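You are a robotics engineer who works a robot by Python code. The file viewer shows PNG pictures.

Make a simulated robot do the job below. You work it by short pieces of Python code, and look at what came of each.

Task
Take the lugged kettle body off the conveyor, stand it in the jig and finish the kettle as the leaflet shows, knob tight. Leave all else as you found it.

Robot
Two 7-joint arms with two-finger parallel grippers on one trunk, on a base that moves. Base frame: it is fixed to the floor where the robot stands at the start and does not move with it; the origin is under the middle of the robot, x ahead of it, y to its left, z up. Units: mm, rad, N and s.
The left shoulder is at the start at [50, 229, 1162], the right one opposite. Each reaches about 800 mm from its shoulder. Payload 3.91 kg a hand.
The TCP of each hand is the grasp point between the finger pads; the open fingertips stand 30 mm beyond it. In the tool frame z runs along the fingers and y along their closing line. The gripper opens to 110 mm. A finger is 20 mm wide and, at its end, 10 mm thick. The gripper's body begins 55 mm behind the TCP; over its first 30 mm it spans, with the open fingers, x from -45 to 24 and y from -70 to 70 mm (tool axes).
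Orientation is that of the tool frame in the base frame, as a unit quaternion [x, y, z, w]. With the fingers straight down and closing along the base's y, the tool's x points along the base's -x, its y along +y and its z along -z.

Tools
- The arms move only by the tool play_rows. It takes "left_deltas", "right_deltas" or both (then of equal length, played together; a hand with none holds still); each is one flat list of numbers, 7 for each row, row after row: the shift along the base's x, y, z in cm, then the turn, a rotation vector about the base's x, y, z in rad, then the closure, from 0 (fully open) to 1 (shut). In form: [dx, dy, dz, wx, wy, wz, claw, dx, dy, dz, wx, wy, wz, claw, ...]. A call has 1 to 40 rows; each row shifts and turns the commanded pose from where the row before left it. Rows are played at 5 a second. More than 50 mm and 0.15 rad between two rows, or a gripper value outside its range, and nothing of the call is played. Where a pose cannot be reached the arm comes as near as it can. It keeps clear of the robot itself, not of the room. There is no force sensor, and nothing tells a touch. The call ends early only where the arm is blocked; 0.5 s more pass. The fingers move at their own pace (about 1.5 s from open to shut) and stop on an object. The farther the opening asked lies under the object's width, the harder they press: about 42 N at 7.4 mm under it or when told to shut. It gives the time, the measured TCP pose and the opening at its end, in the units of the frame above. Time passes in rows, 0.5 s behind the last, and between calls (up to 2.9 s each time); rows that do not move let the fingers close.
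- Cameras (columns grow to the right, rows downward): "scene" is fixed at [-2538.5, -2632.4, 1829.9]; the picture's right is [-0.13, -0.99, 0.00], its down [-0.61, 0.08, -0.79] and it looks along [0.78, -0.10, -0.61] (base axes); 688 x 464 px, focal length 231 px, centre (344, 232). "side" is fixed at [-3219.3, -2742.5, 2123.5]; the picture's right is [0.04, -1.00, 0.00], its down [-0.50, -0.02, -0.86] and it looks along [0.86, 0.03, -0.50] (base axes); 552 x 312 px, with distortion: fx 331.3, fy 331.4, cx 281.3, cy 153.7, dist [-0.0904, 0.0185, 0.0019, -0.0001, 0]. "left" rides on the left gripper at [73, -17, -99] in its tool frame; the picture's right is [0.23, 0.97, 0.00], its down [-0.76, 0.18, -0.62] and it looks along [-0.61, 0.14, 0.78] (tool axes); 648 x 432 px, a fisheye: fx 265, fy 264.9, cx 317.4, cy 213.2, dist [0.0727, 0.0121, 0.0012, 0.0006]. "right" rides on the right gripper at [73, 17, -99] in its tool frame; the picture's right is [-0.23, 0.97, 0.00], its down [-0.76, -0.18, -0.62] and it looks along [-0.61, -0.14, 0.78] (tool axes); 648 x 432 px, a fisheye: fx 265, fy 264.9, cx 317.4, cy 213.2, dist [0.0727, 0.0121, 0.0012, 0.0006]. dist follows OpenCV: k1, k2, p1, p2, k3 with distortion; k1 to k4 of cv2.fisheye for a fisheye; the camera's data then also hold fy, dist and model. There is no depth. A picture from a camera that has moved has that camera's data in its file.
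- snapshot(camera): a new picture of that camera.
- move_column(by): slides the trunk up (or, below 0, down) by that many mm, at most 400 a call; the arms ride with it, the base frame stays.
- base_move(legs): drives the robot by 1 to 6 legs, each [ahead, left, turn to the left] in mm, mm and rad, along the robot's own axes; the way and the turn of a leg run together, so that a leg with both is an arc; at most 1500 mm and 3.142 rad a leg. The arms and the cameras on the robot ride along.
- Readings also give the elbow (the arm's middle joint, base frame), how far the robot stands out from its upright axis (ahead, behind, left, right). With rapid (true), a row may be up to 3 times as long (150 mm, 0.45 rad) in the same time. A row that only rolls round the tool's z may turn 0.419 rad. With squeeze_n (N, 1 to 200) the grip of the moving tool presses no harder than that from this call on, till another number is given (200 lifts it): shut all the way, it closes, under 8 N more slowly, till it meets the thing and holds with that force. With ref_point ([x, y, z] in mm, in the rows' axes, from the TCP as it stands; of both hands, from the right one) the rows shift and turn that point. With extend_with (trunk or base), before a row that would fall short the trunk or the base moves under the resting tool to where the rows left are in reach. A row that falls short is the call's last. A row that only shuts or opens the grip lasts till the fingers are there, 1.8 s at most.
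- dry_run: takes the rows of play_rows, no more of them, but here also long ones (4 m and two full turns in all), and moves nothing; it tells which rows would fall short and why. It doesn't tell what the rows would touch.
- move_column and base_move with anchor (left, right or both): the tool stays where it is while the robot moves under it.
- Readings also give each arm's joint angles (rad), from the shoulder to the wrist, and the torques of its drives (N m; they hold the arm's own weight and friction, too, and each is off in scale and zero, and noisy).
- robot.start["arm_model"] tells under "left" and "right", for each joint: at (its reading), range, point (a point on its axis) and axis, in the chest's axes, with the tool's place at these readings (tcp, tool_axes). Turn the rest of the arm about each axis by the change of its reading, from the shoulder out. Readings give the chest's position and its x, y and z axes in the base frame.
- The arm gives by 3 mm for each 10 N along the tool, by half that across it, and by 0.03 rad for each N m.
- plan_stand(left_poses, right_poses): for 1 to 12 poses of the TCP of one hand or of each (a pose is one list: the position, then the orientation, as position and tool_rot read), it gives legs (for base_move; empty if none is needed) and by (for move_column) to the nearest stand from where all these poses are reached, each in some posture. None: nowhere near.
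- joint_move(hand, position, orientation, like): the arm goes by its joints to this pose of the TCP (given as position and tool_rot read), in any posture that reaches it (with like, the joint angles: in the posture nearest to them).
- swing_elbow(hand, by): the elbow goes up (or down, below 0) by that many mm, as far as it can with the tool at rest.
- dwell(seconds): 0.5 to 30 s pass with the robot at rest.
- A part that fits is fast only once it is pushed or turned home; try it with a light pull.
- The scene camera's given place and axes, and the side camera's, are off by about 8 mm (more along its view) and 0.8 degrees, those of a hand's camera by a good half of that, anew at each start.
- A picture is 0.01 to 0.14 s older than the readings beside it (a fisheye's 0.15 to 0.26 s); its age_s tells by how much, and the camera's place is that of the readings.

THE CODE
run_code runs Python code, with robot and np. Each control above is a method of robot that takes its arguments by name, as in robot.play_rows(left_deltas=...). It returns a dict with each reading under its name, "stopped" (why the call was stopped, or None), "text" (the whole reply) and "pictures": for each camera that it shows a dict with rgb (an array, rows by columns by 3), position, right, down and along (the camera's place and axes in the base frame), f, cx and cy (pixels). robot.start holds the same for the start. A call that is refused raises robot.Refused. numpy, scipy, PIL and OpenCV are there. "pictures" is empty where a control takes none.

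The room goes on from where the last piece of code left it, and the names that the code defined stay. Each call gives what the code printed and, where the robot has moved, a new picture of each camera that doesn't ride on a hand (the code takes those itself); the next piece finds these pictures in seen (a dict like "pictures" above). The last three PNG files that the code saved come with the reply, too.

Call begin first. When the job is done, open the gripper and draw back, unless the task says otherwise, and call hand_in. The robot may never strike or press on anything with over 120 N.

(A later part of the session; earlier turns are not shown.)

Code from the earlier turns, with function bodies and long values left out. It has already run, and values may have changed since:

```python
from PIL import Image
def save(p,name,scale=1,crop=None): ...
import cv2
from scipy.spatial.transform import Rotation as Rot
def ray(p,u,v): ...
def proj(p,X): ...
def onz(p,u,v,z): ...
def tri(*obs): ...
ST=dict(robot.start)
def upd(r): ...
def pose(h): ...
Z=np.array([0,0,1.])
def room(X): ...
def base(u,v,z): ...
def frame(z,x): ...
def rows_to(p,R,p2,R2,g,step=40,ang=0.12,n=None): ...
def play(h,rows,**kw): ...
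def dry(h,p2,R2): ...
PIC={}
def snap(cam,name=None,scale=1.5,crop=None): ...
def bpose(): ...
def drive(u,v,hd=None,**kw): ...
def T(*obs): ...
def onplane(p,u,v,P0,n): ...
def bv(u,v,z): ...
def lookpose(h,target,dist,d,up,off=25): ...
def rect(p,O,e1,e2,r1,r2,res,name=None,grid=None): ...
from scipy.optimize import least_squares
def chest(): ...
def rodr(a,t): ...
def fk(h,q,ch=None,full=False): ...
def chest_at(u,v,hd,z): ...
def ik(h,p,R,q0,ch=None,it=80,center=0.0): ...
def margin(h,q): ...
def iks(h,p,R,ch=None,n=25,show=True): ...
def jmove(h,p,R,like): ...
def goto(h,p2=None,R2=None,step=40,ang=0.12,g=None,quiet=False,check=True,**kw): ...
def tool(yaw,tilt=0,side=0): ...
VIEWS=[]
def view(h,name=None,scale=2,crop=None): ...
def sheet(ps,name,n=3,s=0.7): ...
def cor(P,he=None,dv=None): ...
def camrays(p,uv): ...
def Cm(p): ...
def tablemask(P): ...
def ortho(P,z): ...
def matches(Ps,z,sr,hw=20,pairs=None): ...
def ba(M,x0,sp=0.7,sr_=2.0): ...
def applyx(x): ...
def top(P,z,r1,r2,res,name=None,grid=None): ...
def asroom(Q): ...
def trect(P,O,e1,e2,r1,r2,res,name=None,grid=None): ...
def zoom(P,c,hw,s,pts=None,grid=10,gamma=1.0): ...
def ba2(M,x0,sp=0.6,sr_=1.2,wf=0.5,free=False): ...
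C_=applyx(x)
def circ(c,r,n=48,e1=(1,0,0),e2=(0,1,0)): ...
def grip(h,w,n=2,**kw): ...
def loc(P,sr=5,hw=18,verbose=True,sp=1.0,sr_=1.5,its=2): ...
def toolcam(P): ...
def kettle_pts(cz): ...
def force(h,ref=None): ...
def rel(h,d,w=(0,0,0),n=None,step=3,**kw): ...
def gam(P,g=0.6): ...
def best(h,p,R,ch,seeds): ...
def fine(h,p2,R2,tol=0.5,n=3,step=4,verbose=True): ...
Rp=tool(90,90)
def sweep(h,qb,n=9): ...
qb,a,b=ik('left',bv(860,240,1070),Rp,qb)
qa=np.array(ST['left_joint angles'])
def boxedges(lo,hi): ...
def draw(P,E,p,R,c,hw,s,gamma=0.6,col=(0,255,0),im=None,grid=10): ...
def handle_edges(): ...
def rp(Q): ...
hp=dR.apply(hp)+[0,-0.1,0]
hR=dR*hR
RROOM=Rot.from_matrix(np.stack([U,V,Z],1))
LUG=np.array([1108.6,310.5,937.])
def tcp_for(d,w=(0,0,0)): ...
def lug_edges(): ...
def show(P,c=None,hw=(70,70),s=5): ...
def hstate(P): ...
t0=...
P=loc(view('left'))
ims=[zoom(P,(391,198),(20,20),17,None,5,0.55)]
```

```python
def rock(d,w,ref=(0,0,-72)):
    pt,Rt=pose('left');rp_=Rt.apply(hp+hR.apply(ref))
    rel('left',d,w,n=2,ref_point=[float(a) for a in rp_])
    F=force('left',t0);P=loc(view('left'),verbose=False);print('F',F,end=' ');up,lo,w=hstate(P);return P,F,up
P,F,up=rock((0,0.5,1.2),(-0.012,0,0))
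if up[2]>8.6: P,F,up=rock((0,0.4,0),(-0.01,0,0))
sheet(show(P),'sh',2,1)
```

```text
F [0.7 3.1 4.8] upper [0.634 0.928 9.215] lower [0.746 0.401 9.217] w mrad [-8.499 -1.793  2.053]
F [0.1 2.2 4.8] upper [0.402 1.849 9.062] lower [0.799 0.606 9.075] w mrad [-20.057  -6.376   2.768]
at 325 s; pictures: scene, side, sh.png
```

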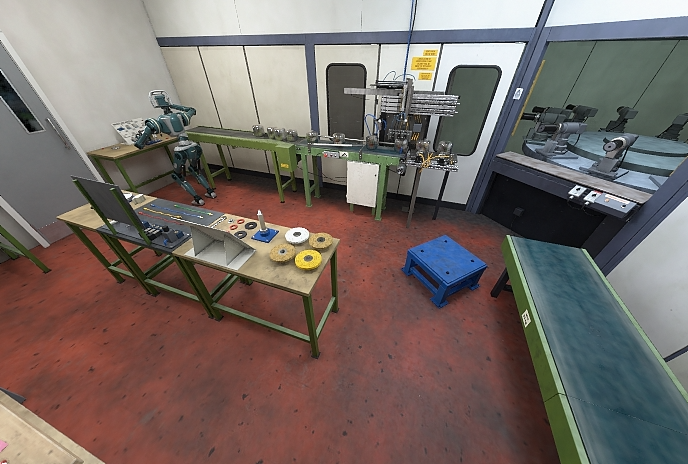

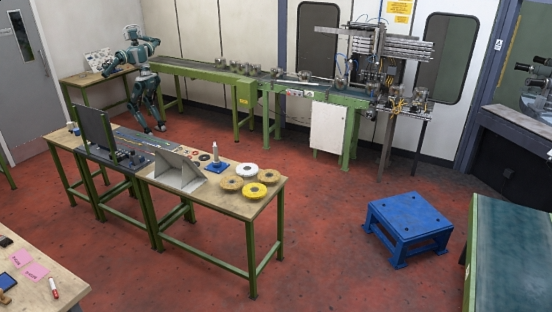

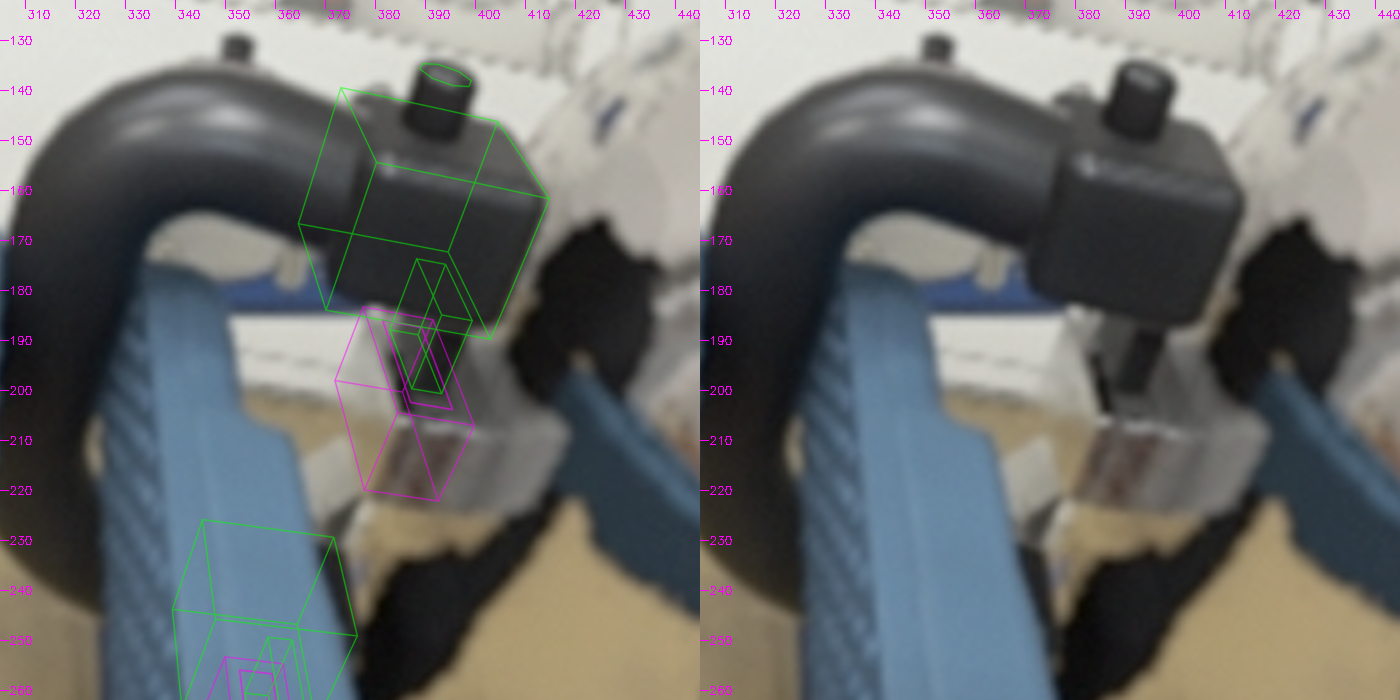

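```python
P,F,up=rock((0,-0.5,0),(0.016,-0.008,0));ims=[zoom(P,(391,198),(20,20),11,None,5,0.55)]
for k in range(2):
    if up[2]>8.3: P,F,up=rock((0,0,0),(0,-0.008,0));ims.append(zoom(P,(391,198),(20,20),11,None,5,0.55))
sheet(ims,'sh',3,1)
```

```text
F [0.3 2.3 3.3] upper [0.118 1.03  8.21 ] lower [0.566 0.529 8.214] w mrad [-8.099 -7.216  5.031]
at 326 s; pictures: scene, side, sh.png
```

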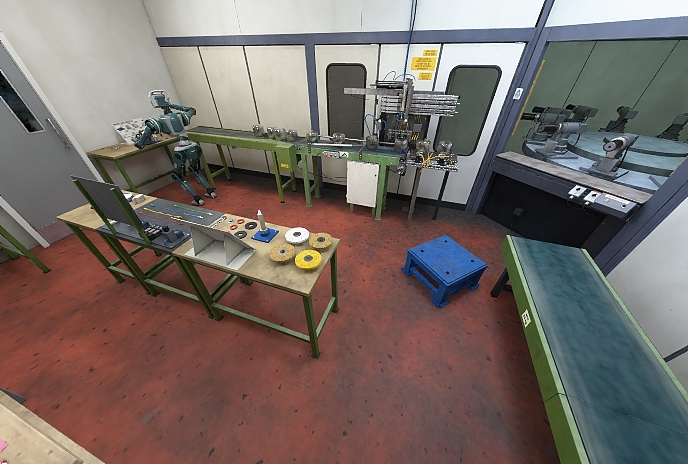

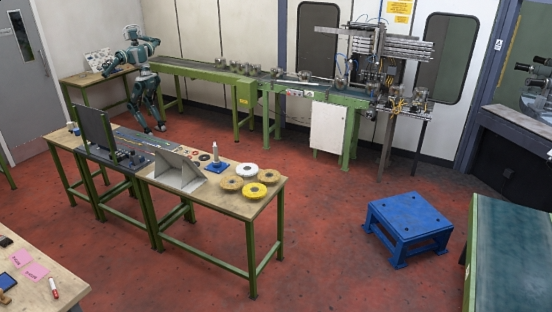

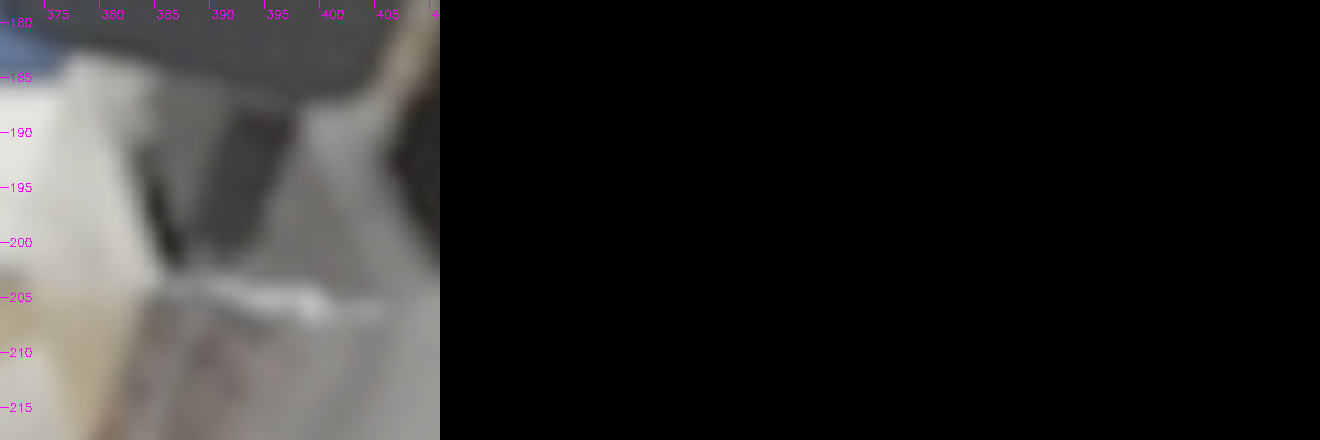

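```python
for k in range(10):
    rel('left',(0,0,-1.5));F=force('left',t0);print(room(pose('left')[0]),F)
    if F[2]>9 or np.abs(F[:2]).max()>8:break
P=loc(view('left'));up,lo,w=hstate(P)
sheet(show(P),'sh',2,1)
```

```text
[1067.376  290.048  927.2  ] [-0.9  1.3  4.8]
[1067.559  290.807  923.8  ] [1.2 3.7 1.3]
[1067.559  290.807  923.7  ] [0.1 1.6 2.5]
[1069.432  289.725  920.2  ] [-0.3  3.8  3.3]
[1069.388  289.815  919.7  ] [-0.1  2.6  2.6]
[1066.794  289.871  919.4  ] [-0.1  5.9  3.9]
[1066.57   289.872  919.3  ] [-0.3  2.7  6.5]
[1066.257  289.829  919.   ] [-0.   3.4  8.2]
[1066.524  289.515  918.1  ] [-1.2  3.9 11.1]
loc n 58 res 0.24 dv [-0.141  0.294  0.909 -0.022  0.155 -0.772] sd [0.306 0.319 0.341] TCP [1066.7    290.598  918.923]
upper [-1.263  0.455 -1.461] lower [-0.309  0.414 -1.454] w mrad [ -0.709 -15.387   6.375]
at 330 s; pictures: scene, side, sh.png
```

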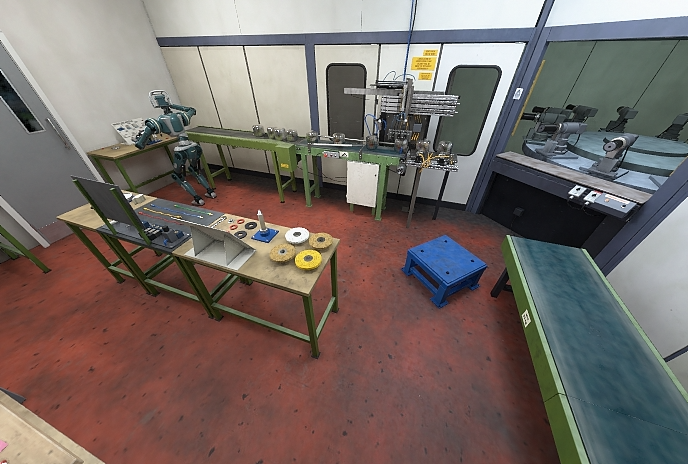

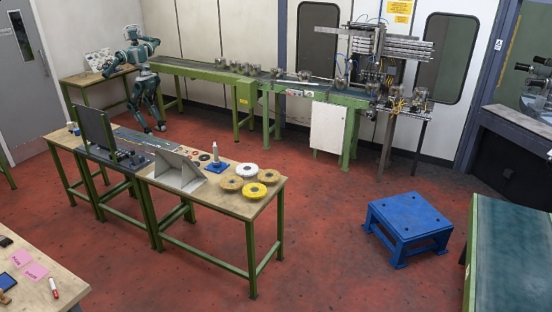

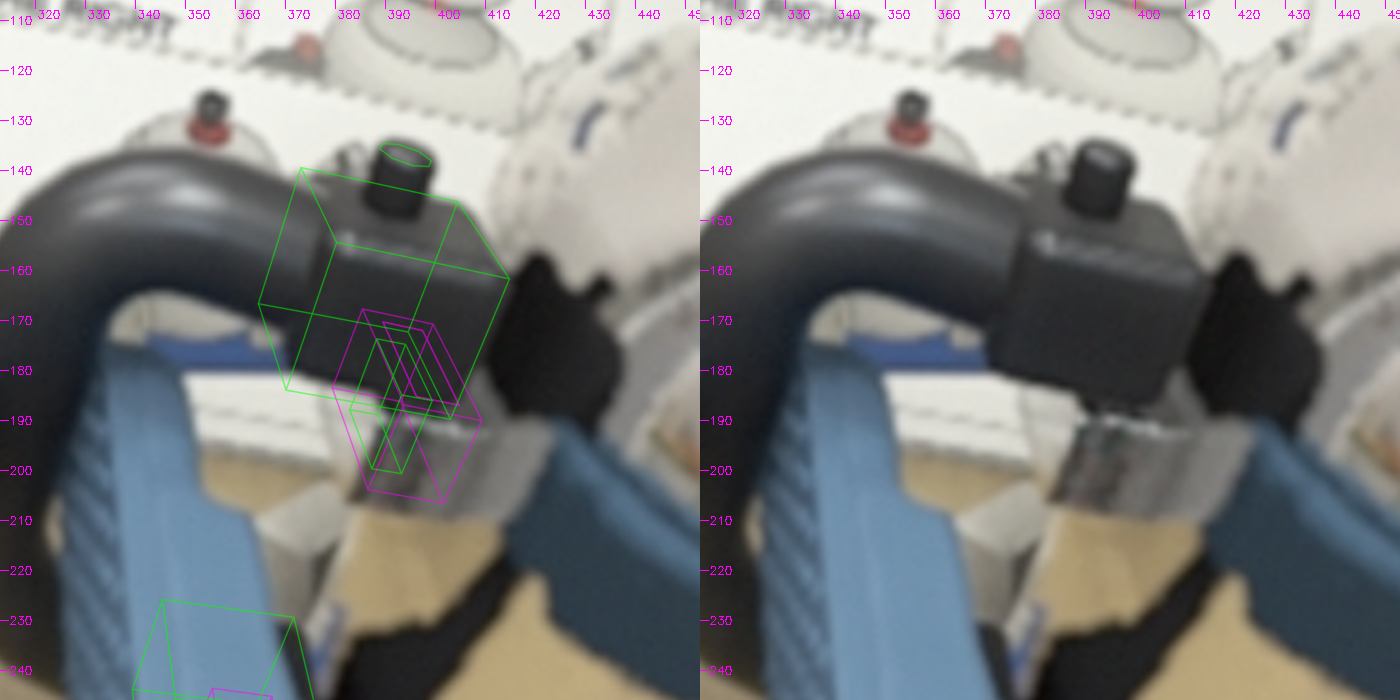

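```python
ims=[zoom(P,(395,190),(30,30),7.5,None,5,0.6)]
for dz in(4,3,2.5):
    rel('left',(0,0.2,dz),step=1.5);F=force('left',t0);P=loc(view('left'),verbose=False);print('F',F,end=' ');hstate(P);ims.append(zoom(P,(395,190),(30,30),7.5,None,5,0.6))
sheet(ims,'sh',2,1)
```

```text
F [-1.1  4.1  5.6] upper [-0.322  0.793 -1.375] lower [-0.002  0.507 -1.373] w mrad [-4.63  -5.155  5.971]
F [ 1.4  4.2 -0.2] upper [ 0.188  0.815 -0.667] lower [ 0.075  0.269 -0.665] w mrad [-8.812  1.84   2.653]
F [ 1.6  0.4 -3.8] upper [-0.132  1.233  0.707] lower [-0.679  0.433  0.715] w mrad [-12.876   8.857   3.898]
at 334 s; pictures: scene, side, sh.png
```

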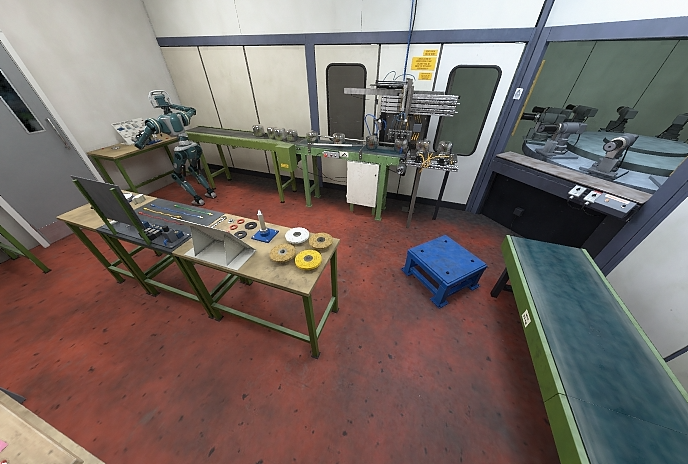

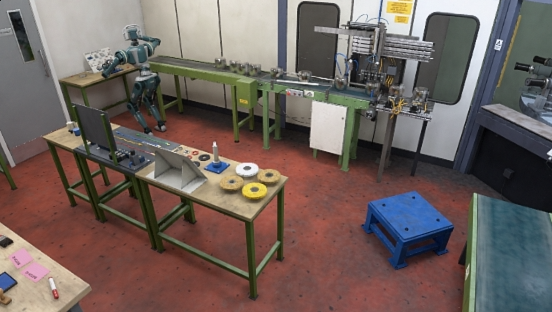

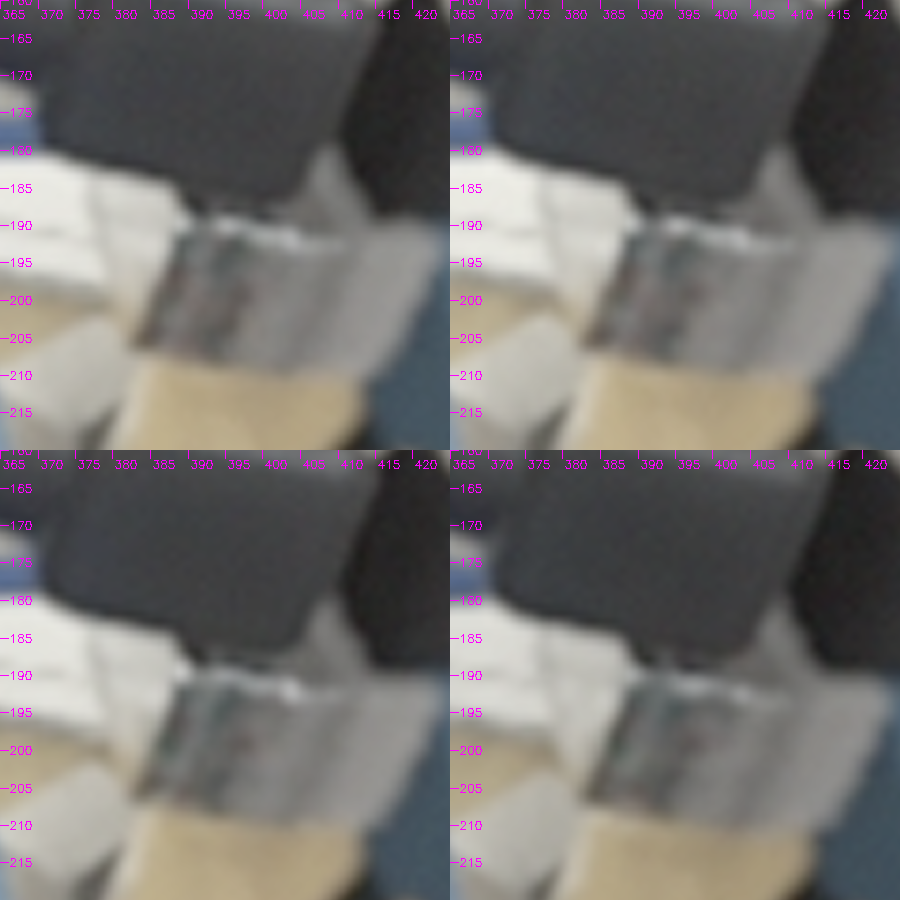

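```python
rel('left',(0,-0.5,-3.2),step=1.5);print(force('left',t0))
grip('left',34,1)
rel('left',(0,-50,0),step=6)
P=loc(view('left'));PIC['hdone']=P
im=draw(P,handle_edges(),bv(*(LUG+[0,0,-1])),RROOM,(340,175),(75,85),4.5)
sheet([im,zoom(P,(340,175),(75,85),4.5,gamma=0.7)],'sh',2,1)
```

```text
[-0.5  0.7  1.5]
left width 33.2
loc n 30 res 0.23 dv [ 0.324  0.429 -0.391 -0.126 -0.27  -0.417] sd [0.383 0.498 0.509] TCP [1066.457  241.105  918.665]
at 338 s; pictures: scene, side, sh.png
```

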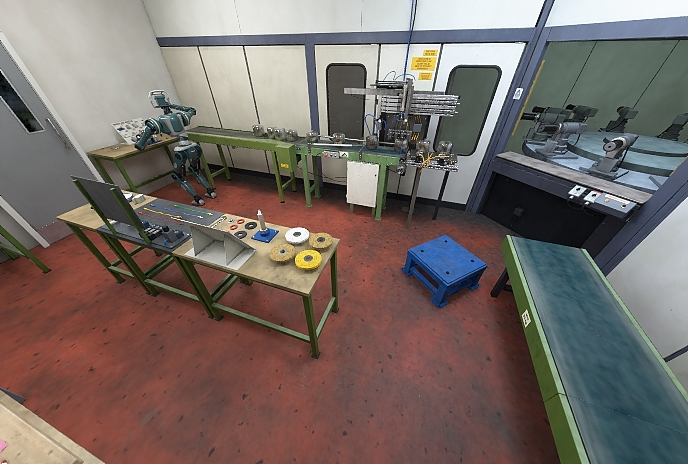

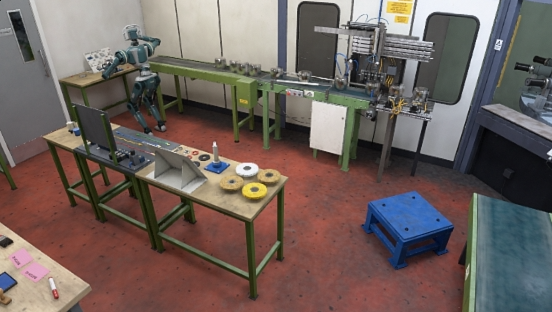

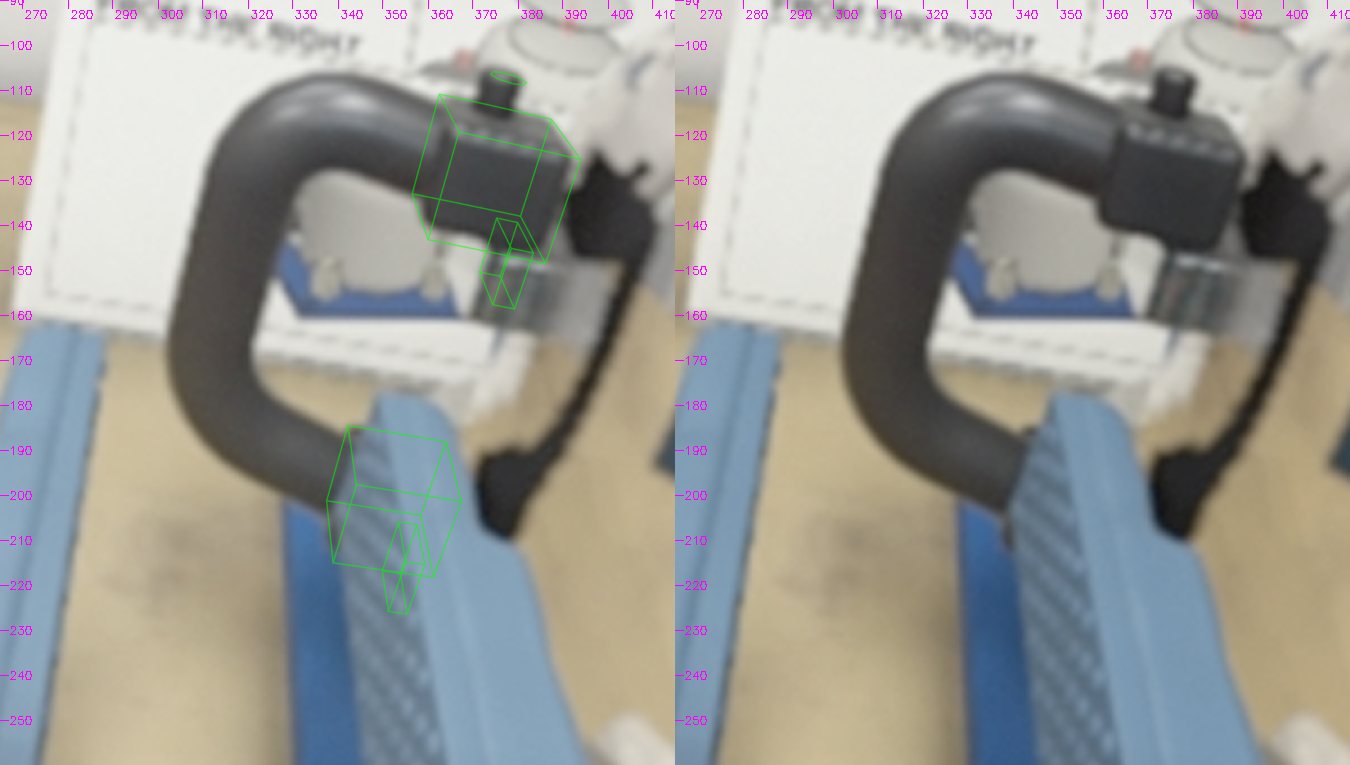

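```python
rel('left',(0,-15,0),step=6)
grip('left',110,1)
P=loc(view('left'));PIC['hdone2']=P
Image.fromarray(zoom(P,(345,160),(85,85),5,gamma=0.7)).save('sh.png')
goto('left',bv(1000,225,980),Rp,step=15)
goto('left',bv(860,240,1070),Rp,step=20)
RC=None
obs=[]
for Q in C_[9:]:
    hsv=cv2.cvtColor(Q['rgb'],cv2.COLOR_RGB2HSV);c=proj(Q,bv(768,622,828))[0]
    if not(10<c[0]<640 and 10<c[1]<260):continue
    m=((Q['rgb'][...,0].astype(int)-Q['rgb'][...,1]>70)).astype(np.uint8);yy,xx=np.nonzero(m);k=np.hypot(xx-c[0],yy-c[1])<18
    if k.sum()>40: obs.append((Q,xx[k].mean(),yy[k].mean()))
print(len(obs),T(*obs))
sheet([zoom(o[0],np.round(o[1:]),14,11) for o in obs],'sh2',4,1)
```

```text
left width 110.0
loc n 41 res 0.35 dv [0.17  1.053 1.712 0.72  0.404 0.124] sd [0.304 0.333 0.324] TCP [1066.689  226.916  918.882]
left room [1000.798  225.017  981.2  ] err [0.798 0.017 1.2  ] rot err 0.008 w 110.0 q [ 0.67  0.77 -1.05  2.06 -0.54 -1.08 -1.71]
left room [ 859.797  236.313 1070.7  ] err [-0.203 -3.687  0.7  ] rot err 0.002 w 110.0 q [ 0.77  1.21 -0.87  2.09 -0.19 -0.78 -1.67]
6 (array([778.229, 626.295, 827.782]), [0.1, 0.6, 0.2, 0.3, 2.2, 1.2])
at 346 s; pictures: scene, side, sh.png, sh2.png
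```

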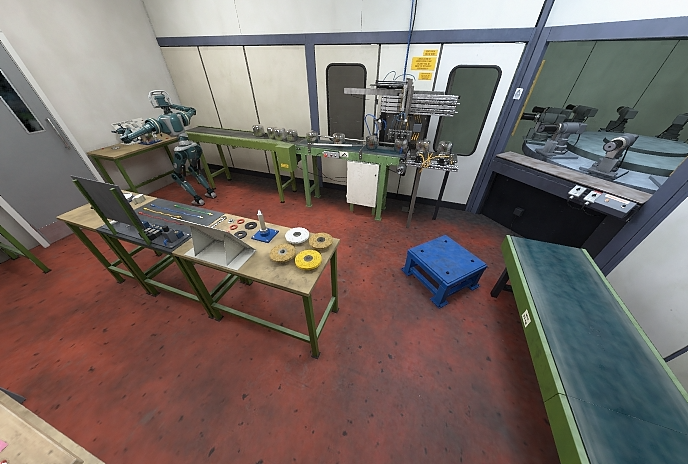

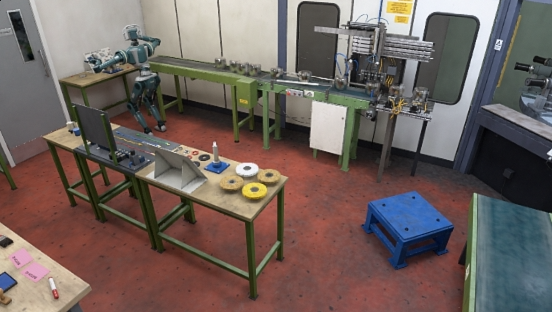

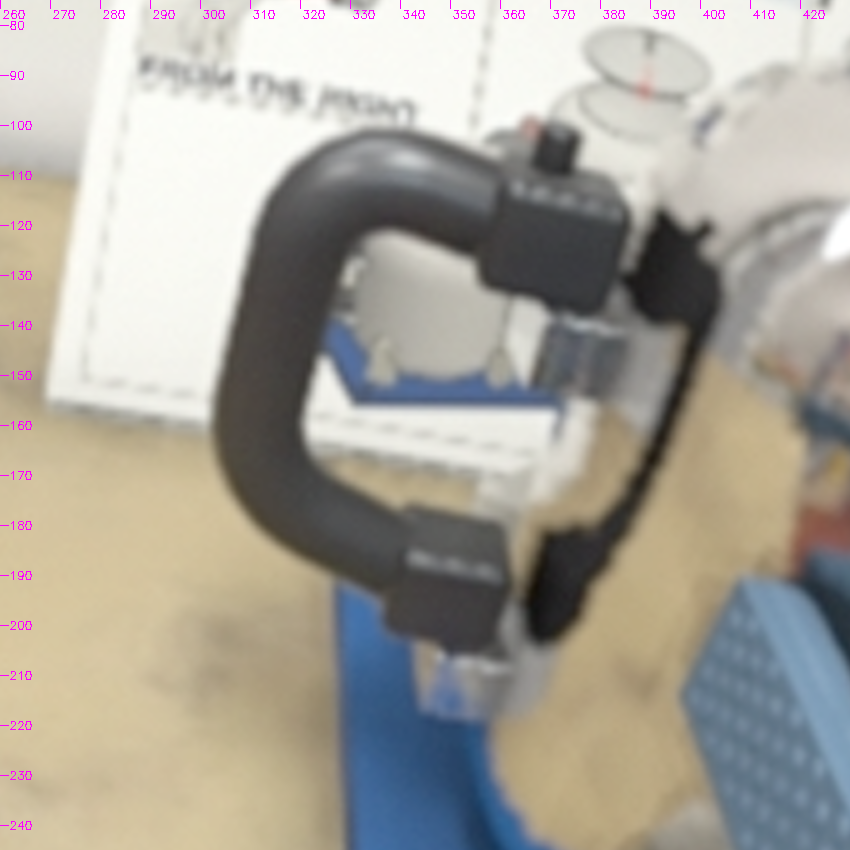

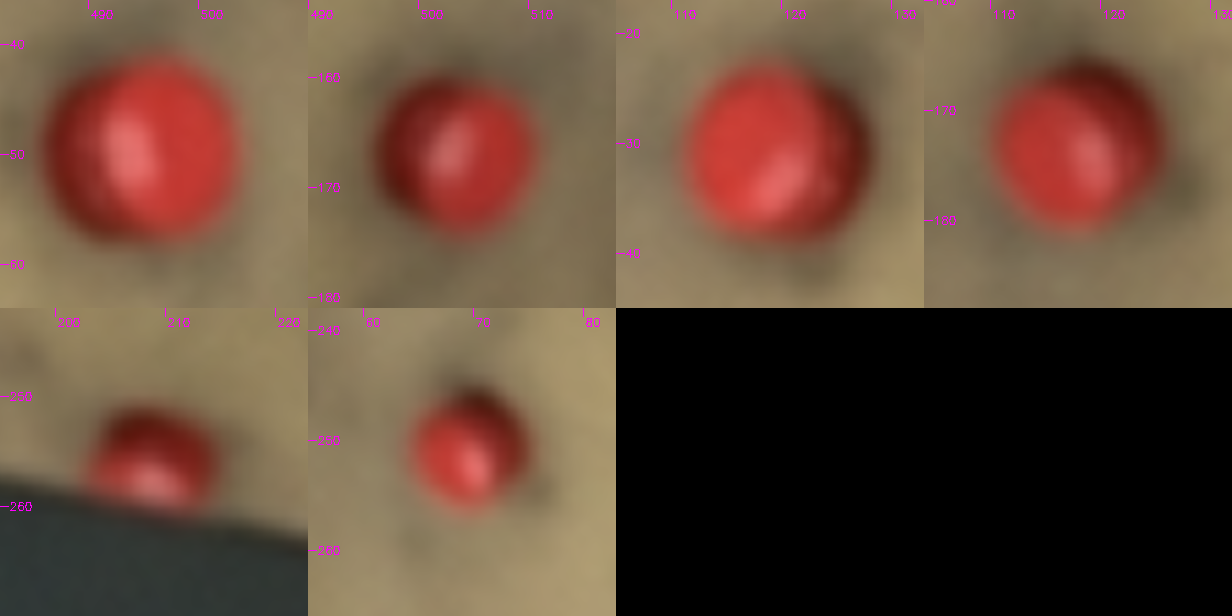

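```python
for s in(0.68,0.35,0.0):
    q=qa+(qb-qa)*s;p,R=fk('left',q)
    jmove('left',p,R,q)
CAP=np.array([778.2,626.3,821])
for hd,ub,vb in((60,950,-140),(65,980,-130)):
  for yaw in(-90,-100):
    ch=chest_at(ub,vb,np.radians(hd),1134);R=tool(yaw,-15)
    print(hd,yaw,best('left',bv(778,626,825.5)-R.apply([0,0,30]),R,ch,[[1.4,0.4,-1.5,0.9,-1.6,1.3,-2.3]]))
for hd,ub,vb in((90,1130,-220),(90,1050,-200),(75,1050,-200)):
    ch=chest_at(ub,vb,np.radians(hd),1134)
    for yaw in(-180,-135,-90):
        R=tool(yaw,-15);print(hd,ub,yaw,best('left',bv(1100,310,958)-R.apply([0,0,30]),R,ch,[[1.4,0.4,-1.5,0.9,-1.6,1.3,-2.3],[1.4,0.4,-1.5,0.9,-1.6,1.3,2.3]]))
```

```text
left room [ 969.699  240.769 1144.   ] err [-0.603  0.314 -1.283] rot 0.003 [ 1.05  1.13 -0.99  1.9  -0.5   0.03 -1.3 ]
left room [ 990.25   216.792 1096.1  ] err [0.815 0.151 1.202] rot 0.003 [ 1.35  1.07 -1.15  1.72 -1.03  0.82 -0.72]
left room [ 859.624  198.971 1069.1  ] err [ 0.227 -0.016  0.523] rot 0.003 [ 1.46  0.96 -1.05  1.54 -1.61  1.74 -0.15]
60 -90 [array([ 1.361,  0.984, -1.548,  0.96 , -1.714,  1.152, -2.602])]
60 -100 [array([ 1.347,  0.998, -1.526,  0.952, -1.672,  1.135, -2.813])]
65 -90 [array([ 1.376,  0.905, -1.561,  0.911, -1.7  ,  1.149, -2.662])]
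65 -100 [array([ 1.363,  0.917, -1.537,  0.901, -1.658,  1.136, -2.876])]
90 1130 -180 [array([ 1.768,  0.363, -1.762,  1.346, -1.208,  1.284,  2.501])]
90 1130 -135 [array([ 1.705,  0.4  , -1.642,  1.524, -1.534,  1.311, -2.796])]
90 1130 -90 [array([ 1.801,  0.296, -1.764,  1.524, -1.592,  1.367, -1.908])]
90 1050 -180 [array([ 1.791,  0.168, -1.787,  1.287, -1.181,  1.235,  2.623])]
90 1050 -135 [array([ 1.722,  0.19 , -1.658,  1.444, -1.535,  1.299, -2.664])]
90 1050 -90 [array([ 1.802,  0.072, -1.754,  1.404, -1.57 ,  1.383, -1.807])]
75 1050 -180 [array([ 1.832,  0.569, -1.818,  1.611, -1.271,  1.211,  2.815])]
75 1050 -135 [array([ 1.751,  0.568, -1.687,  1.738, -1.583,  1.318, -2.483])]
75 1050 -90 [array([ 1.848,  0.434, -1.806,  1.699, -1.598,  1.409, -1.621])]
at 352 s; pictures: scene, side
```

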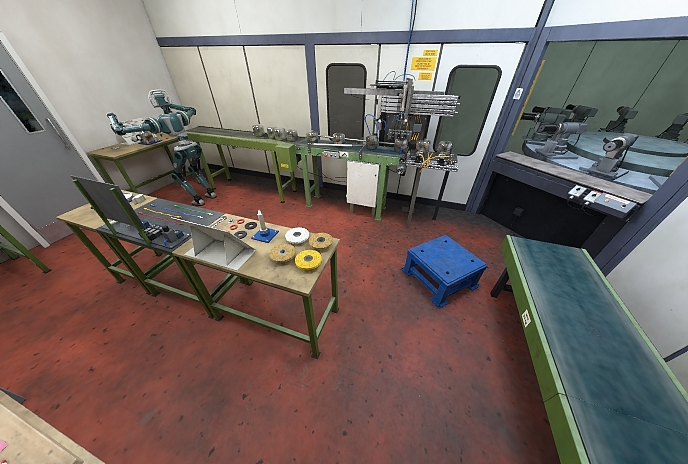

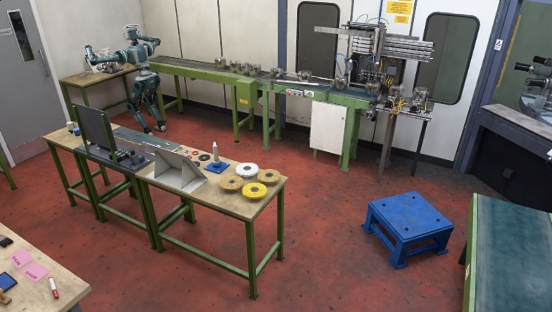

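```python
goto('left',bv(790,150,1050),tool(20,0),step=25)
r=drive(950,-140,np.radians(60))
print(room(pose('left')[0]),room(pose('right')[0]))
goto('left',bv(790,520,960),tool(-50,-8),step=20)
Rc=tool(-90,-15)
grip('left',40,1)
goto('left',bv(778,612,900),Rc,step=15)
P1=loc(view('left','c',2))
```

```text
left room [ 791.644  149.868 1049.   ] err [ 1.644 -0.132 -1.   ] rot err 0.007 w 110.0 q [ 1.52  1.07 -1.17  1.54 -1.61  1.92 -0.77]
base [ 948.172 -139.759    1.046] stands [546.0, 295.0, 557.0, 577.0]
[ 854.726  464.597 1050.1  ] [1401.075   64.224 1099.8  ]
left room [786.1   517.686 960.6  ] err [-3.9   -2.314  0.6  ] rot err 0.007 w 110.0 q [ 1.37  1.16 -1.27  1.45 -1.81  1.67 -1.67]
left width 40.2
left room [780.99 611.76 900.1 ] err [ 2.99 -0.24  0.1 ] rot err 0.009 w 40.2 q [ 1.3   1.01 -1.3   1.03 -1.85  1.32 -2.58]
loc n 147 res 0.18 dv [ 0.267 -1.717 -0.754 -0.89  -1.721  0.147] sd [0.109 0.111 0.085] TCP [781.738 610.406 900.04 ]
at 362 s; pictures: scene, side, c.png
```

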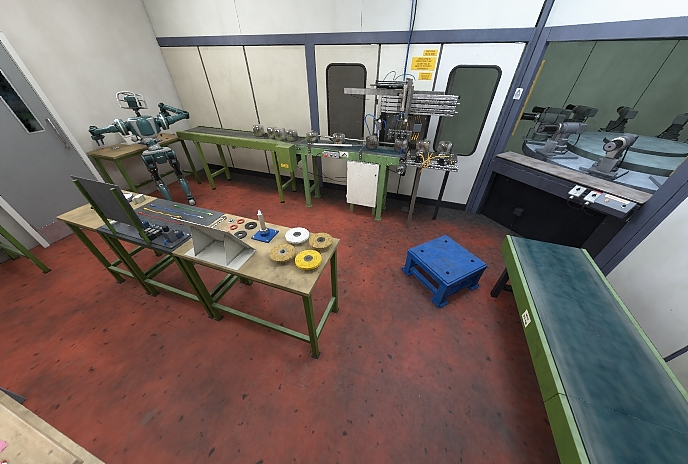

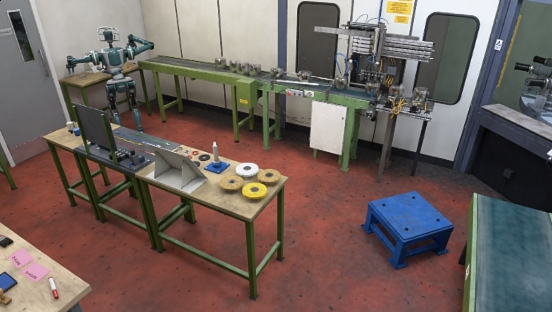

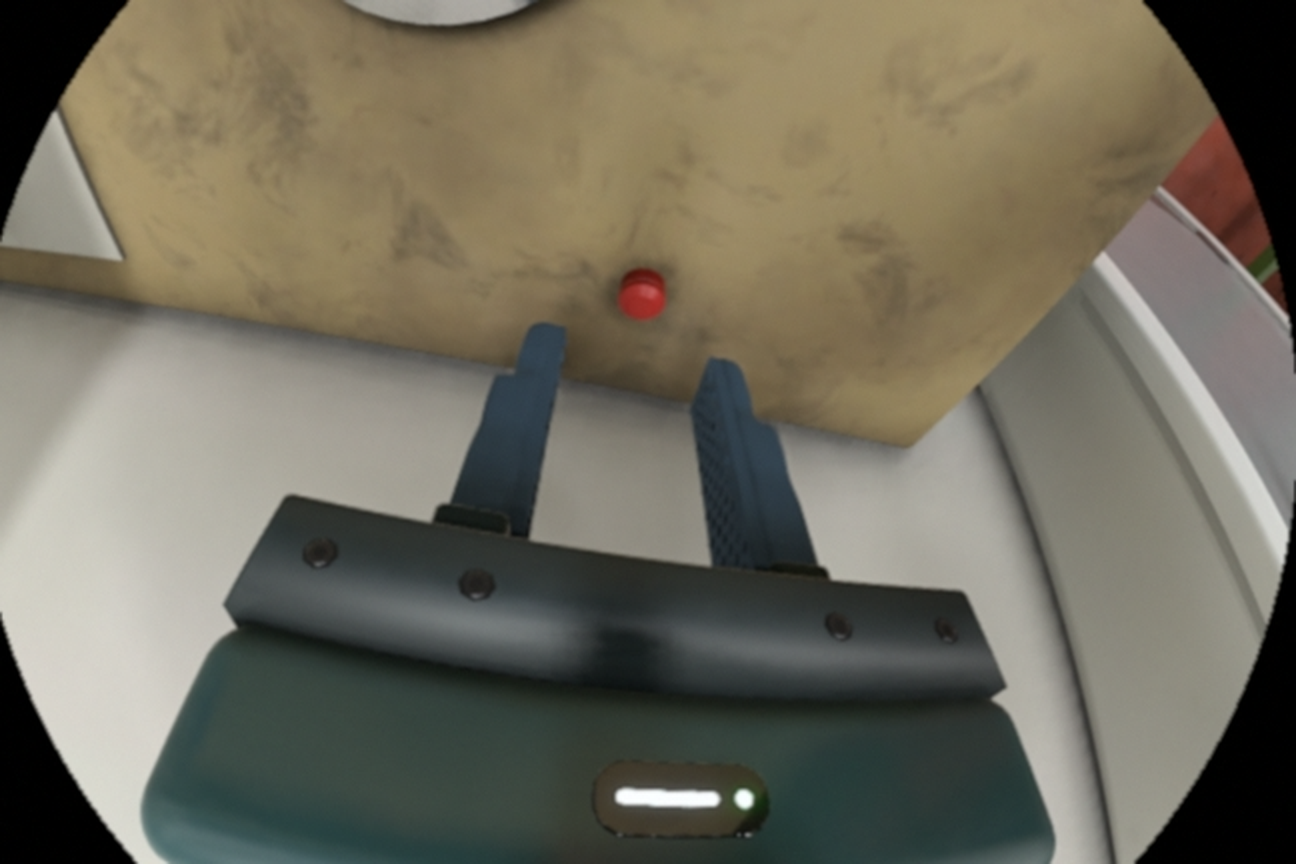

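```python
from scipy.spatial import ConvexHull
def red_alpha(P):
    f=P['rgb'].astype(float);return (f[...,0]-f[...,1])/(f[...,0]+f[...,1]+8)
def contour(P,c,rad,fn=red_alpha,th=0.30):
    a=fn(P).astype(np.float32);s=6;Mx=np.array([[s,0,-(c[0]-rad)*s],[0,s,-(c[1]-rad)*s]],float)
    z=cv2.warpAffine(a,Mx,(2*rad*s,2*rad*s),flags=cv2.INTER_CUBIC)
    cs,_=cv2.findContours((z>th).astype(np.uint8),cv2.RETR_EXTERNAL,cv2.CHAIN_APPROX_NONE);k=max(cs,key=cv2.contourArea)[::4,0]
    return k/s+np.array(c)-rad
def hulldist(uv,pts):
    eq=ConvexHull(uv).equations;return (pts@eq[:,:2].T+eq[:,2]).max(1)
def revol(c,prof,n=40): return np.vstack([circ(np.array(c)+[0,0,z],r,n) for z,r in prof])
goto('left',bv(778,617,872),Rc,step=8);P2=loc(view('left'))
vs=[P1,P2]+[o[0] for o in obs[:4]]
cs=[contour(Q,np.round(proj(Q,bv(778,626,828))[0]),24) for Q in vs]
def f(x): return np.concatenate([hulldist(proj(Q,revol((x[0],x[1],821),[(0,x[2]),(x[3],x[2]),(x[3]+x[4],x[2]*0.55)])),c)*(1 if k<2 else .5) for k,(Q,c) in enumerate(zip(vs,cs))])
s=least_squares(f,[778,626,8,11,2],loss='soft_l1',f_scale=0.3);print(s.x,np.abs(f(s.x)).mean());CAPF=s.x
sheet([zoom(Q,np.round(proj(Q,bv(778,626,828))[0]),20,10,proj(Q,revol((s.x[0],s.x[1],821),[(0,s.x[2]),(s.x[3],s.x[2])],20))) for Q in vs[:3]],'sh',3,1)
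```

```text
left room [779.274 617.939 873.1  ] err [1.274 0.939 1.1  ] rot err 0.005 w 40.2 q [ 1.26  0.97 -1.3   0.96 -1.84  1.26 -2.63]
loc n 131 res 0.23 dv [-0.592 -1.703  0.137  0.453 -0.293 -0.856] sd [0.086 0.082 0.075] TCP [778.968 616.449 872.482]
[778.298 627.159   8.07    9.048   2.   ] 0.1530498022418977
at 364 s; pictures: scene, side, sh.png
```

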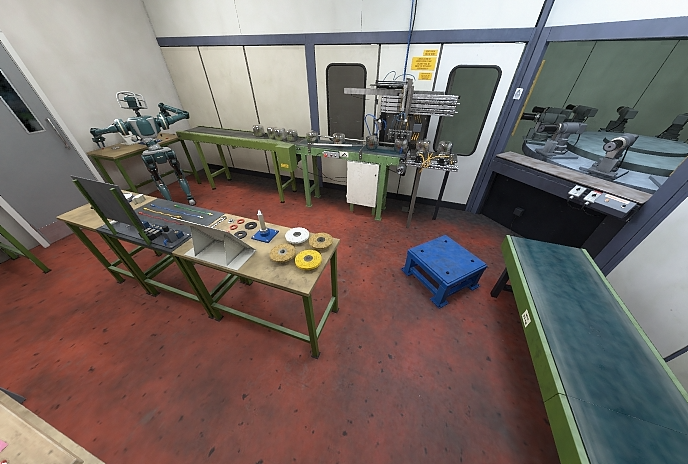

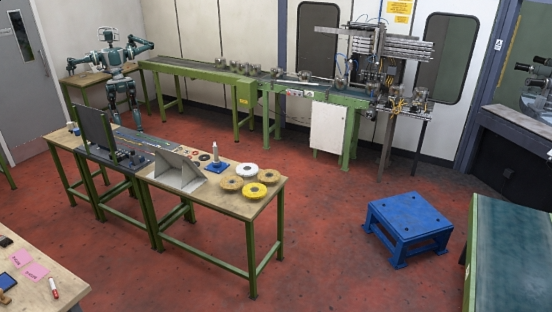

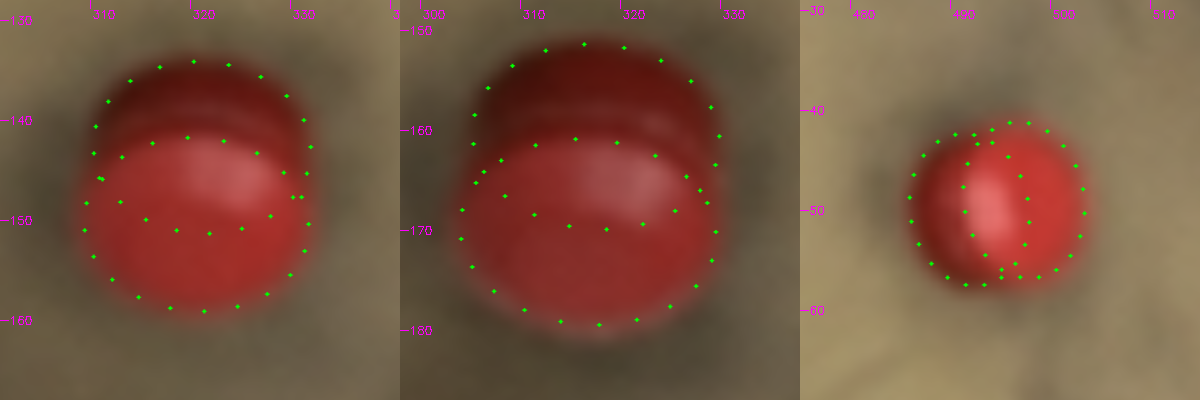

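```python
Rc=tool(-90,-10);grip('left',30,1)
pg=bv(778.3,629.0,823.0)-Rc.apply([0,0,30])
goto('left',pg+12*Z,Rc,step=5,ang=0.03)
P=fine('left',pg+5*Z,Rc,n=2,tol=0.7)
t0=force('left')
for k in range(9):
    rel('left',(0,0,-1.2));F=force('left',t0);print(room(pose('left')[0]),F)
    if F[2]>2.0:break
P=loc(view('left'));print(room(P['true'][0]-pg))
```

```text
left width 29.8
left room [776.703 622.692 863.1  ] err [-1.597 -1.099 -1.444] rot err 0.004 w 29.8 q [ 1.28  0.88 -1.29  0.77 -1.8   1.31 -2.74]
  fine [777.945 621.322 863.526] d [ 0.355  2.469 -5.982] w [-0.036  2.051  1.556] dv [ 0.2 -0.7  0.1 -0.2 -0.6 -1. ]
  fine [778.285 623.864 857.419] d [ 0.015 -0.073  0.126] w [-0.589  2.377  1.454] dv [ 1.3 -0.9 -0.7 -0.5 -0.6  0.5]
[776.895 625.687 857.1  ] [-0.8 -1.3  1.3]
[777.747 626.22  854.5  ] [-0.4 -1.8  1.6]
[777.168 626.714 853.9  ] [-0.8 -1.2  1.3]
[777.474 625.192 852.3  ] [-0.6 -1.1  1.4]
[777.923 625.414 851.9  ] [-0.4 -1.4  1.6]
[777.923 625.414 851.4  ] [-0.6 -1.6  5.8]
loc n 122 res 0.23 dv [ 0.754 -1.164  0.612 -0.03  -0.705 -0.924] sd [0.07  0.061 0.071] TCP [778.235 624.192 851.042]
[-0.065  0.401 -1.503]
at 372 s; pictures: scene, side
```

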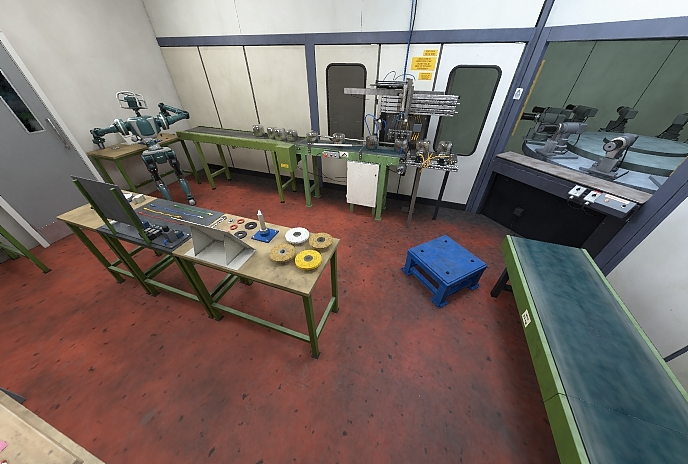

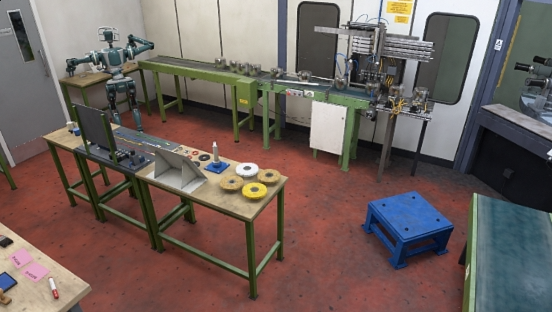

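```python
rel('left',(0,-0.3,2.6));print(force('left',t0))
Pa=loc(view('left'))
grip('left',21,1);grip('left',0,2,squeeze_n=6);grip('left',0,2,squeeze_n=30)
Pb=loc(view('left'))
rel('left',(0,-5,35),step=5)
Pc=loc(view('left'));print(ST['left_width'])
pt,Rt=Pa['true'];cp=Rt.inv().apply(bv(778.3,627.3,821)-pt);cR=Rt.inv()*RROOM;print(cp)
def ring(r,z,n=20,c=(0,0)):
    t=np.linspace(0,2*np.pi,n+1);p=np.stack([c[0]+r*np.cos(t),c[1]+r*np.sin(t),0*t+z],1);return [(p[i],p[i+1]) for i in range(n)]
CE=ring(8.3,0)+ring(8.3,9.5)
sheet([draw(toolcam(Q),CE,cp,cR,(314,185),(28,28),8,0.7) for Q in(Pa,Pb,Pc)],'sh',3,1)
```

```text
[-0.4  0.8  0.5]
loc n 123 res 0.21 dv [ 0.863 -1.073  1.366 -0.041 -0.687 -0.355] sd [0.07  0.061 0.071] TCP [777.489 623.778 852.002]
left width 21.1
left width 16.5
left width 16.2
loc n 127 res 0.22 dv [ 0.404 -1.975 -0.429 -1.024 -0.953 -0.627] sd [0.069 0.06  0.07 ] TCP [777.581 624.146 852.127]
loc n 145 res 0.19 dv [-0.138 -1.586 -0.911 -1.066 -0.268 -1.117] sd [0.096 0.096 0.083] TCP [777.42  618.863 886.679]
16.1
[ 1.883 -0.731 31.146]
at 378 s; pictures: scene, side, sh.png
```

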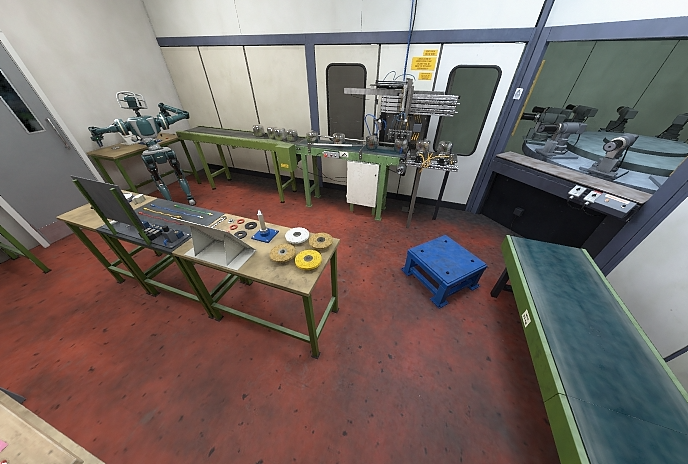

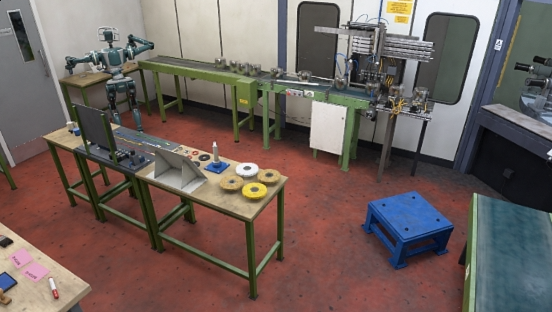

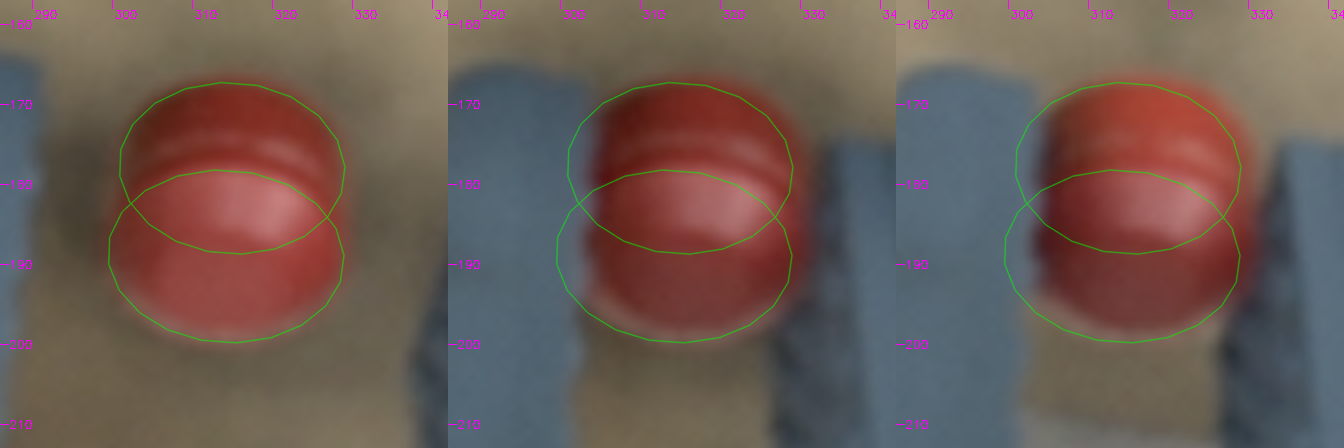

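```python
cp=np.array([2.2,0.3,31.15])
goto('left',bv(790,560,960),tool(-60,-5),step=18)
goto('left',bv(800,440,1050),tool(30,0),step=20)
r=drive(1110,-220,np.pi/2)
print(room(pose('left')[0]),room(pose('right')[0]))
goto('left',bv(900,290,1060),tool(110,0),step=25)
Rcp=RROOM*Rot.from_rotvec([0,0,np.radians(270)])*cR.inv()
print((Rcp*tool(180,-10).inv()).magnitude())
goto('left',bv(1060,310,1030),Rcp,step=20)
P1=loc(view('left','c',2))
```

```text
left room [789.791 561.452 959.2  ] err [-0.209  1.452 -0.8  ] rot err 0.007 w 16.1 q [ 1.4   1.04 -1.26  1.17 -1.8   1.65 -2.  ]
left room [ 799.868  438.822 1049.3  ] err [-0.132 -1.178 -0.7  ] rot err 0.010 w 16.1 q [ 1.46  1.26 -1.12  1.69 -1.56  1.92 -0.09]
base [1109.185 -223.597    1.571] stands [525.0, 295.0, 581.0, 577.0]
[ 689.799  204.944 1050.6  ] [1398.054  184.763 1099.6  ]
left room [ 900.563  289.925 1060.2  ] err [ 0.563 -0.075  0.2  ] rot err 0.004 w 16.1 q [ 1.71  0.68 -1.43  1.49 -1.48  1.81  1.18]
0.0030491835979282607
left room [1058.658  309.944 1029.7  ] err [-1.342 -0.056 -0.3  ] rot err 0.008 w 16.1 q [ 1.65  0.34 -1.44  1.29 -1.44  1.61  2.53]
loc n 110 res 0.13 dv [ 0.186 -0.223 -0.865 -0.356 -0.027  0.091] sd [0.313 0.276 0.327] TCP [1058.516  310.097 1029.305]
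at 392 s; pictures: scene, side, c.png
```

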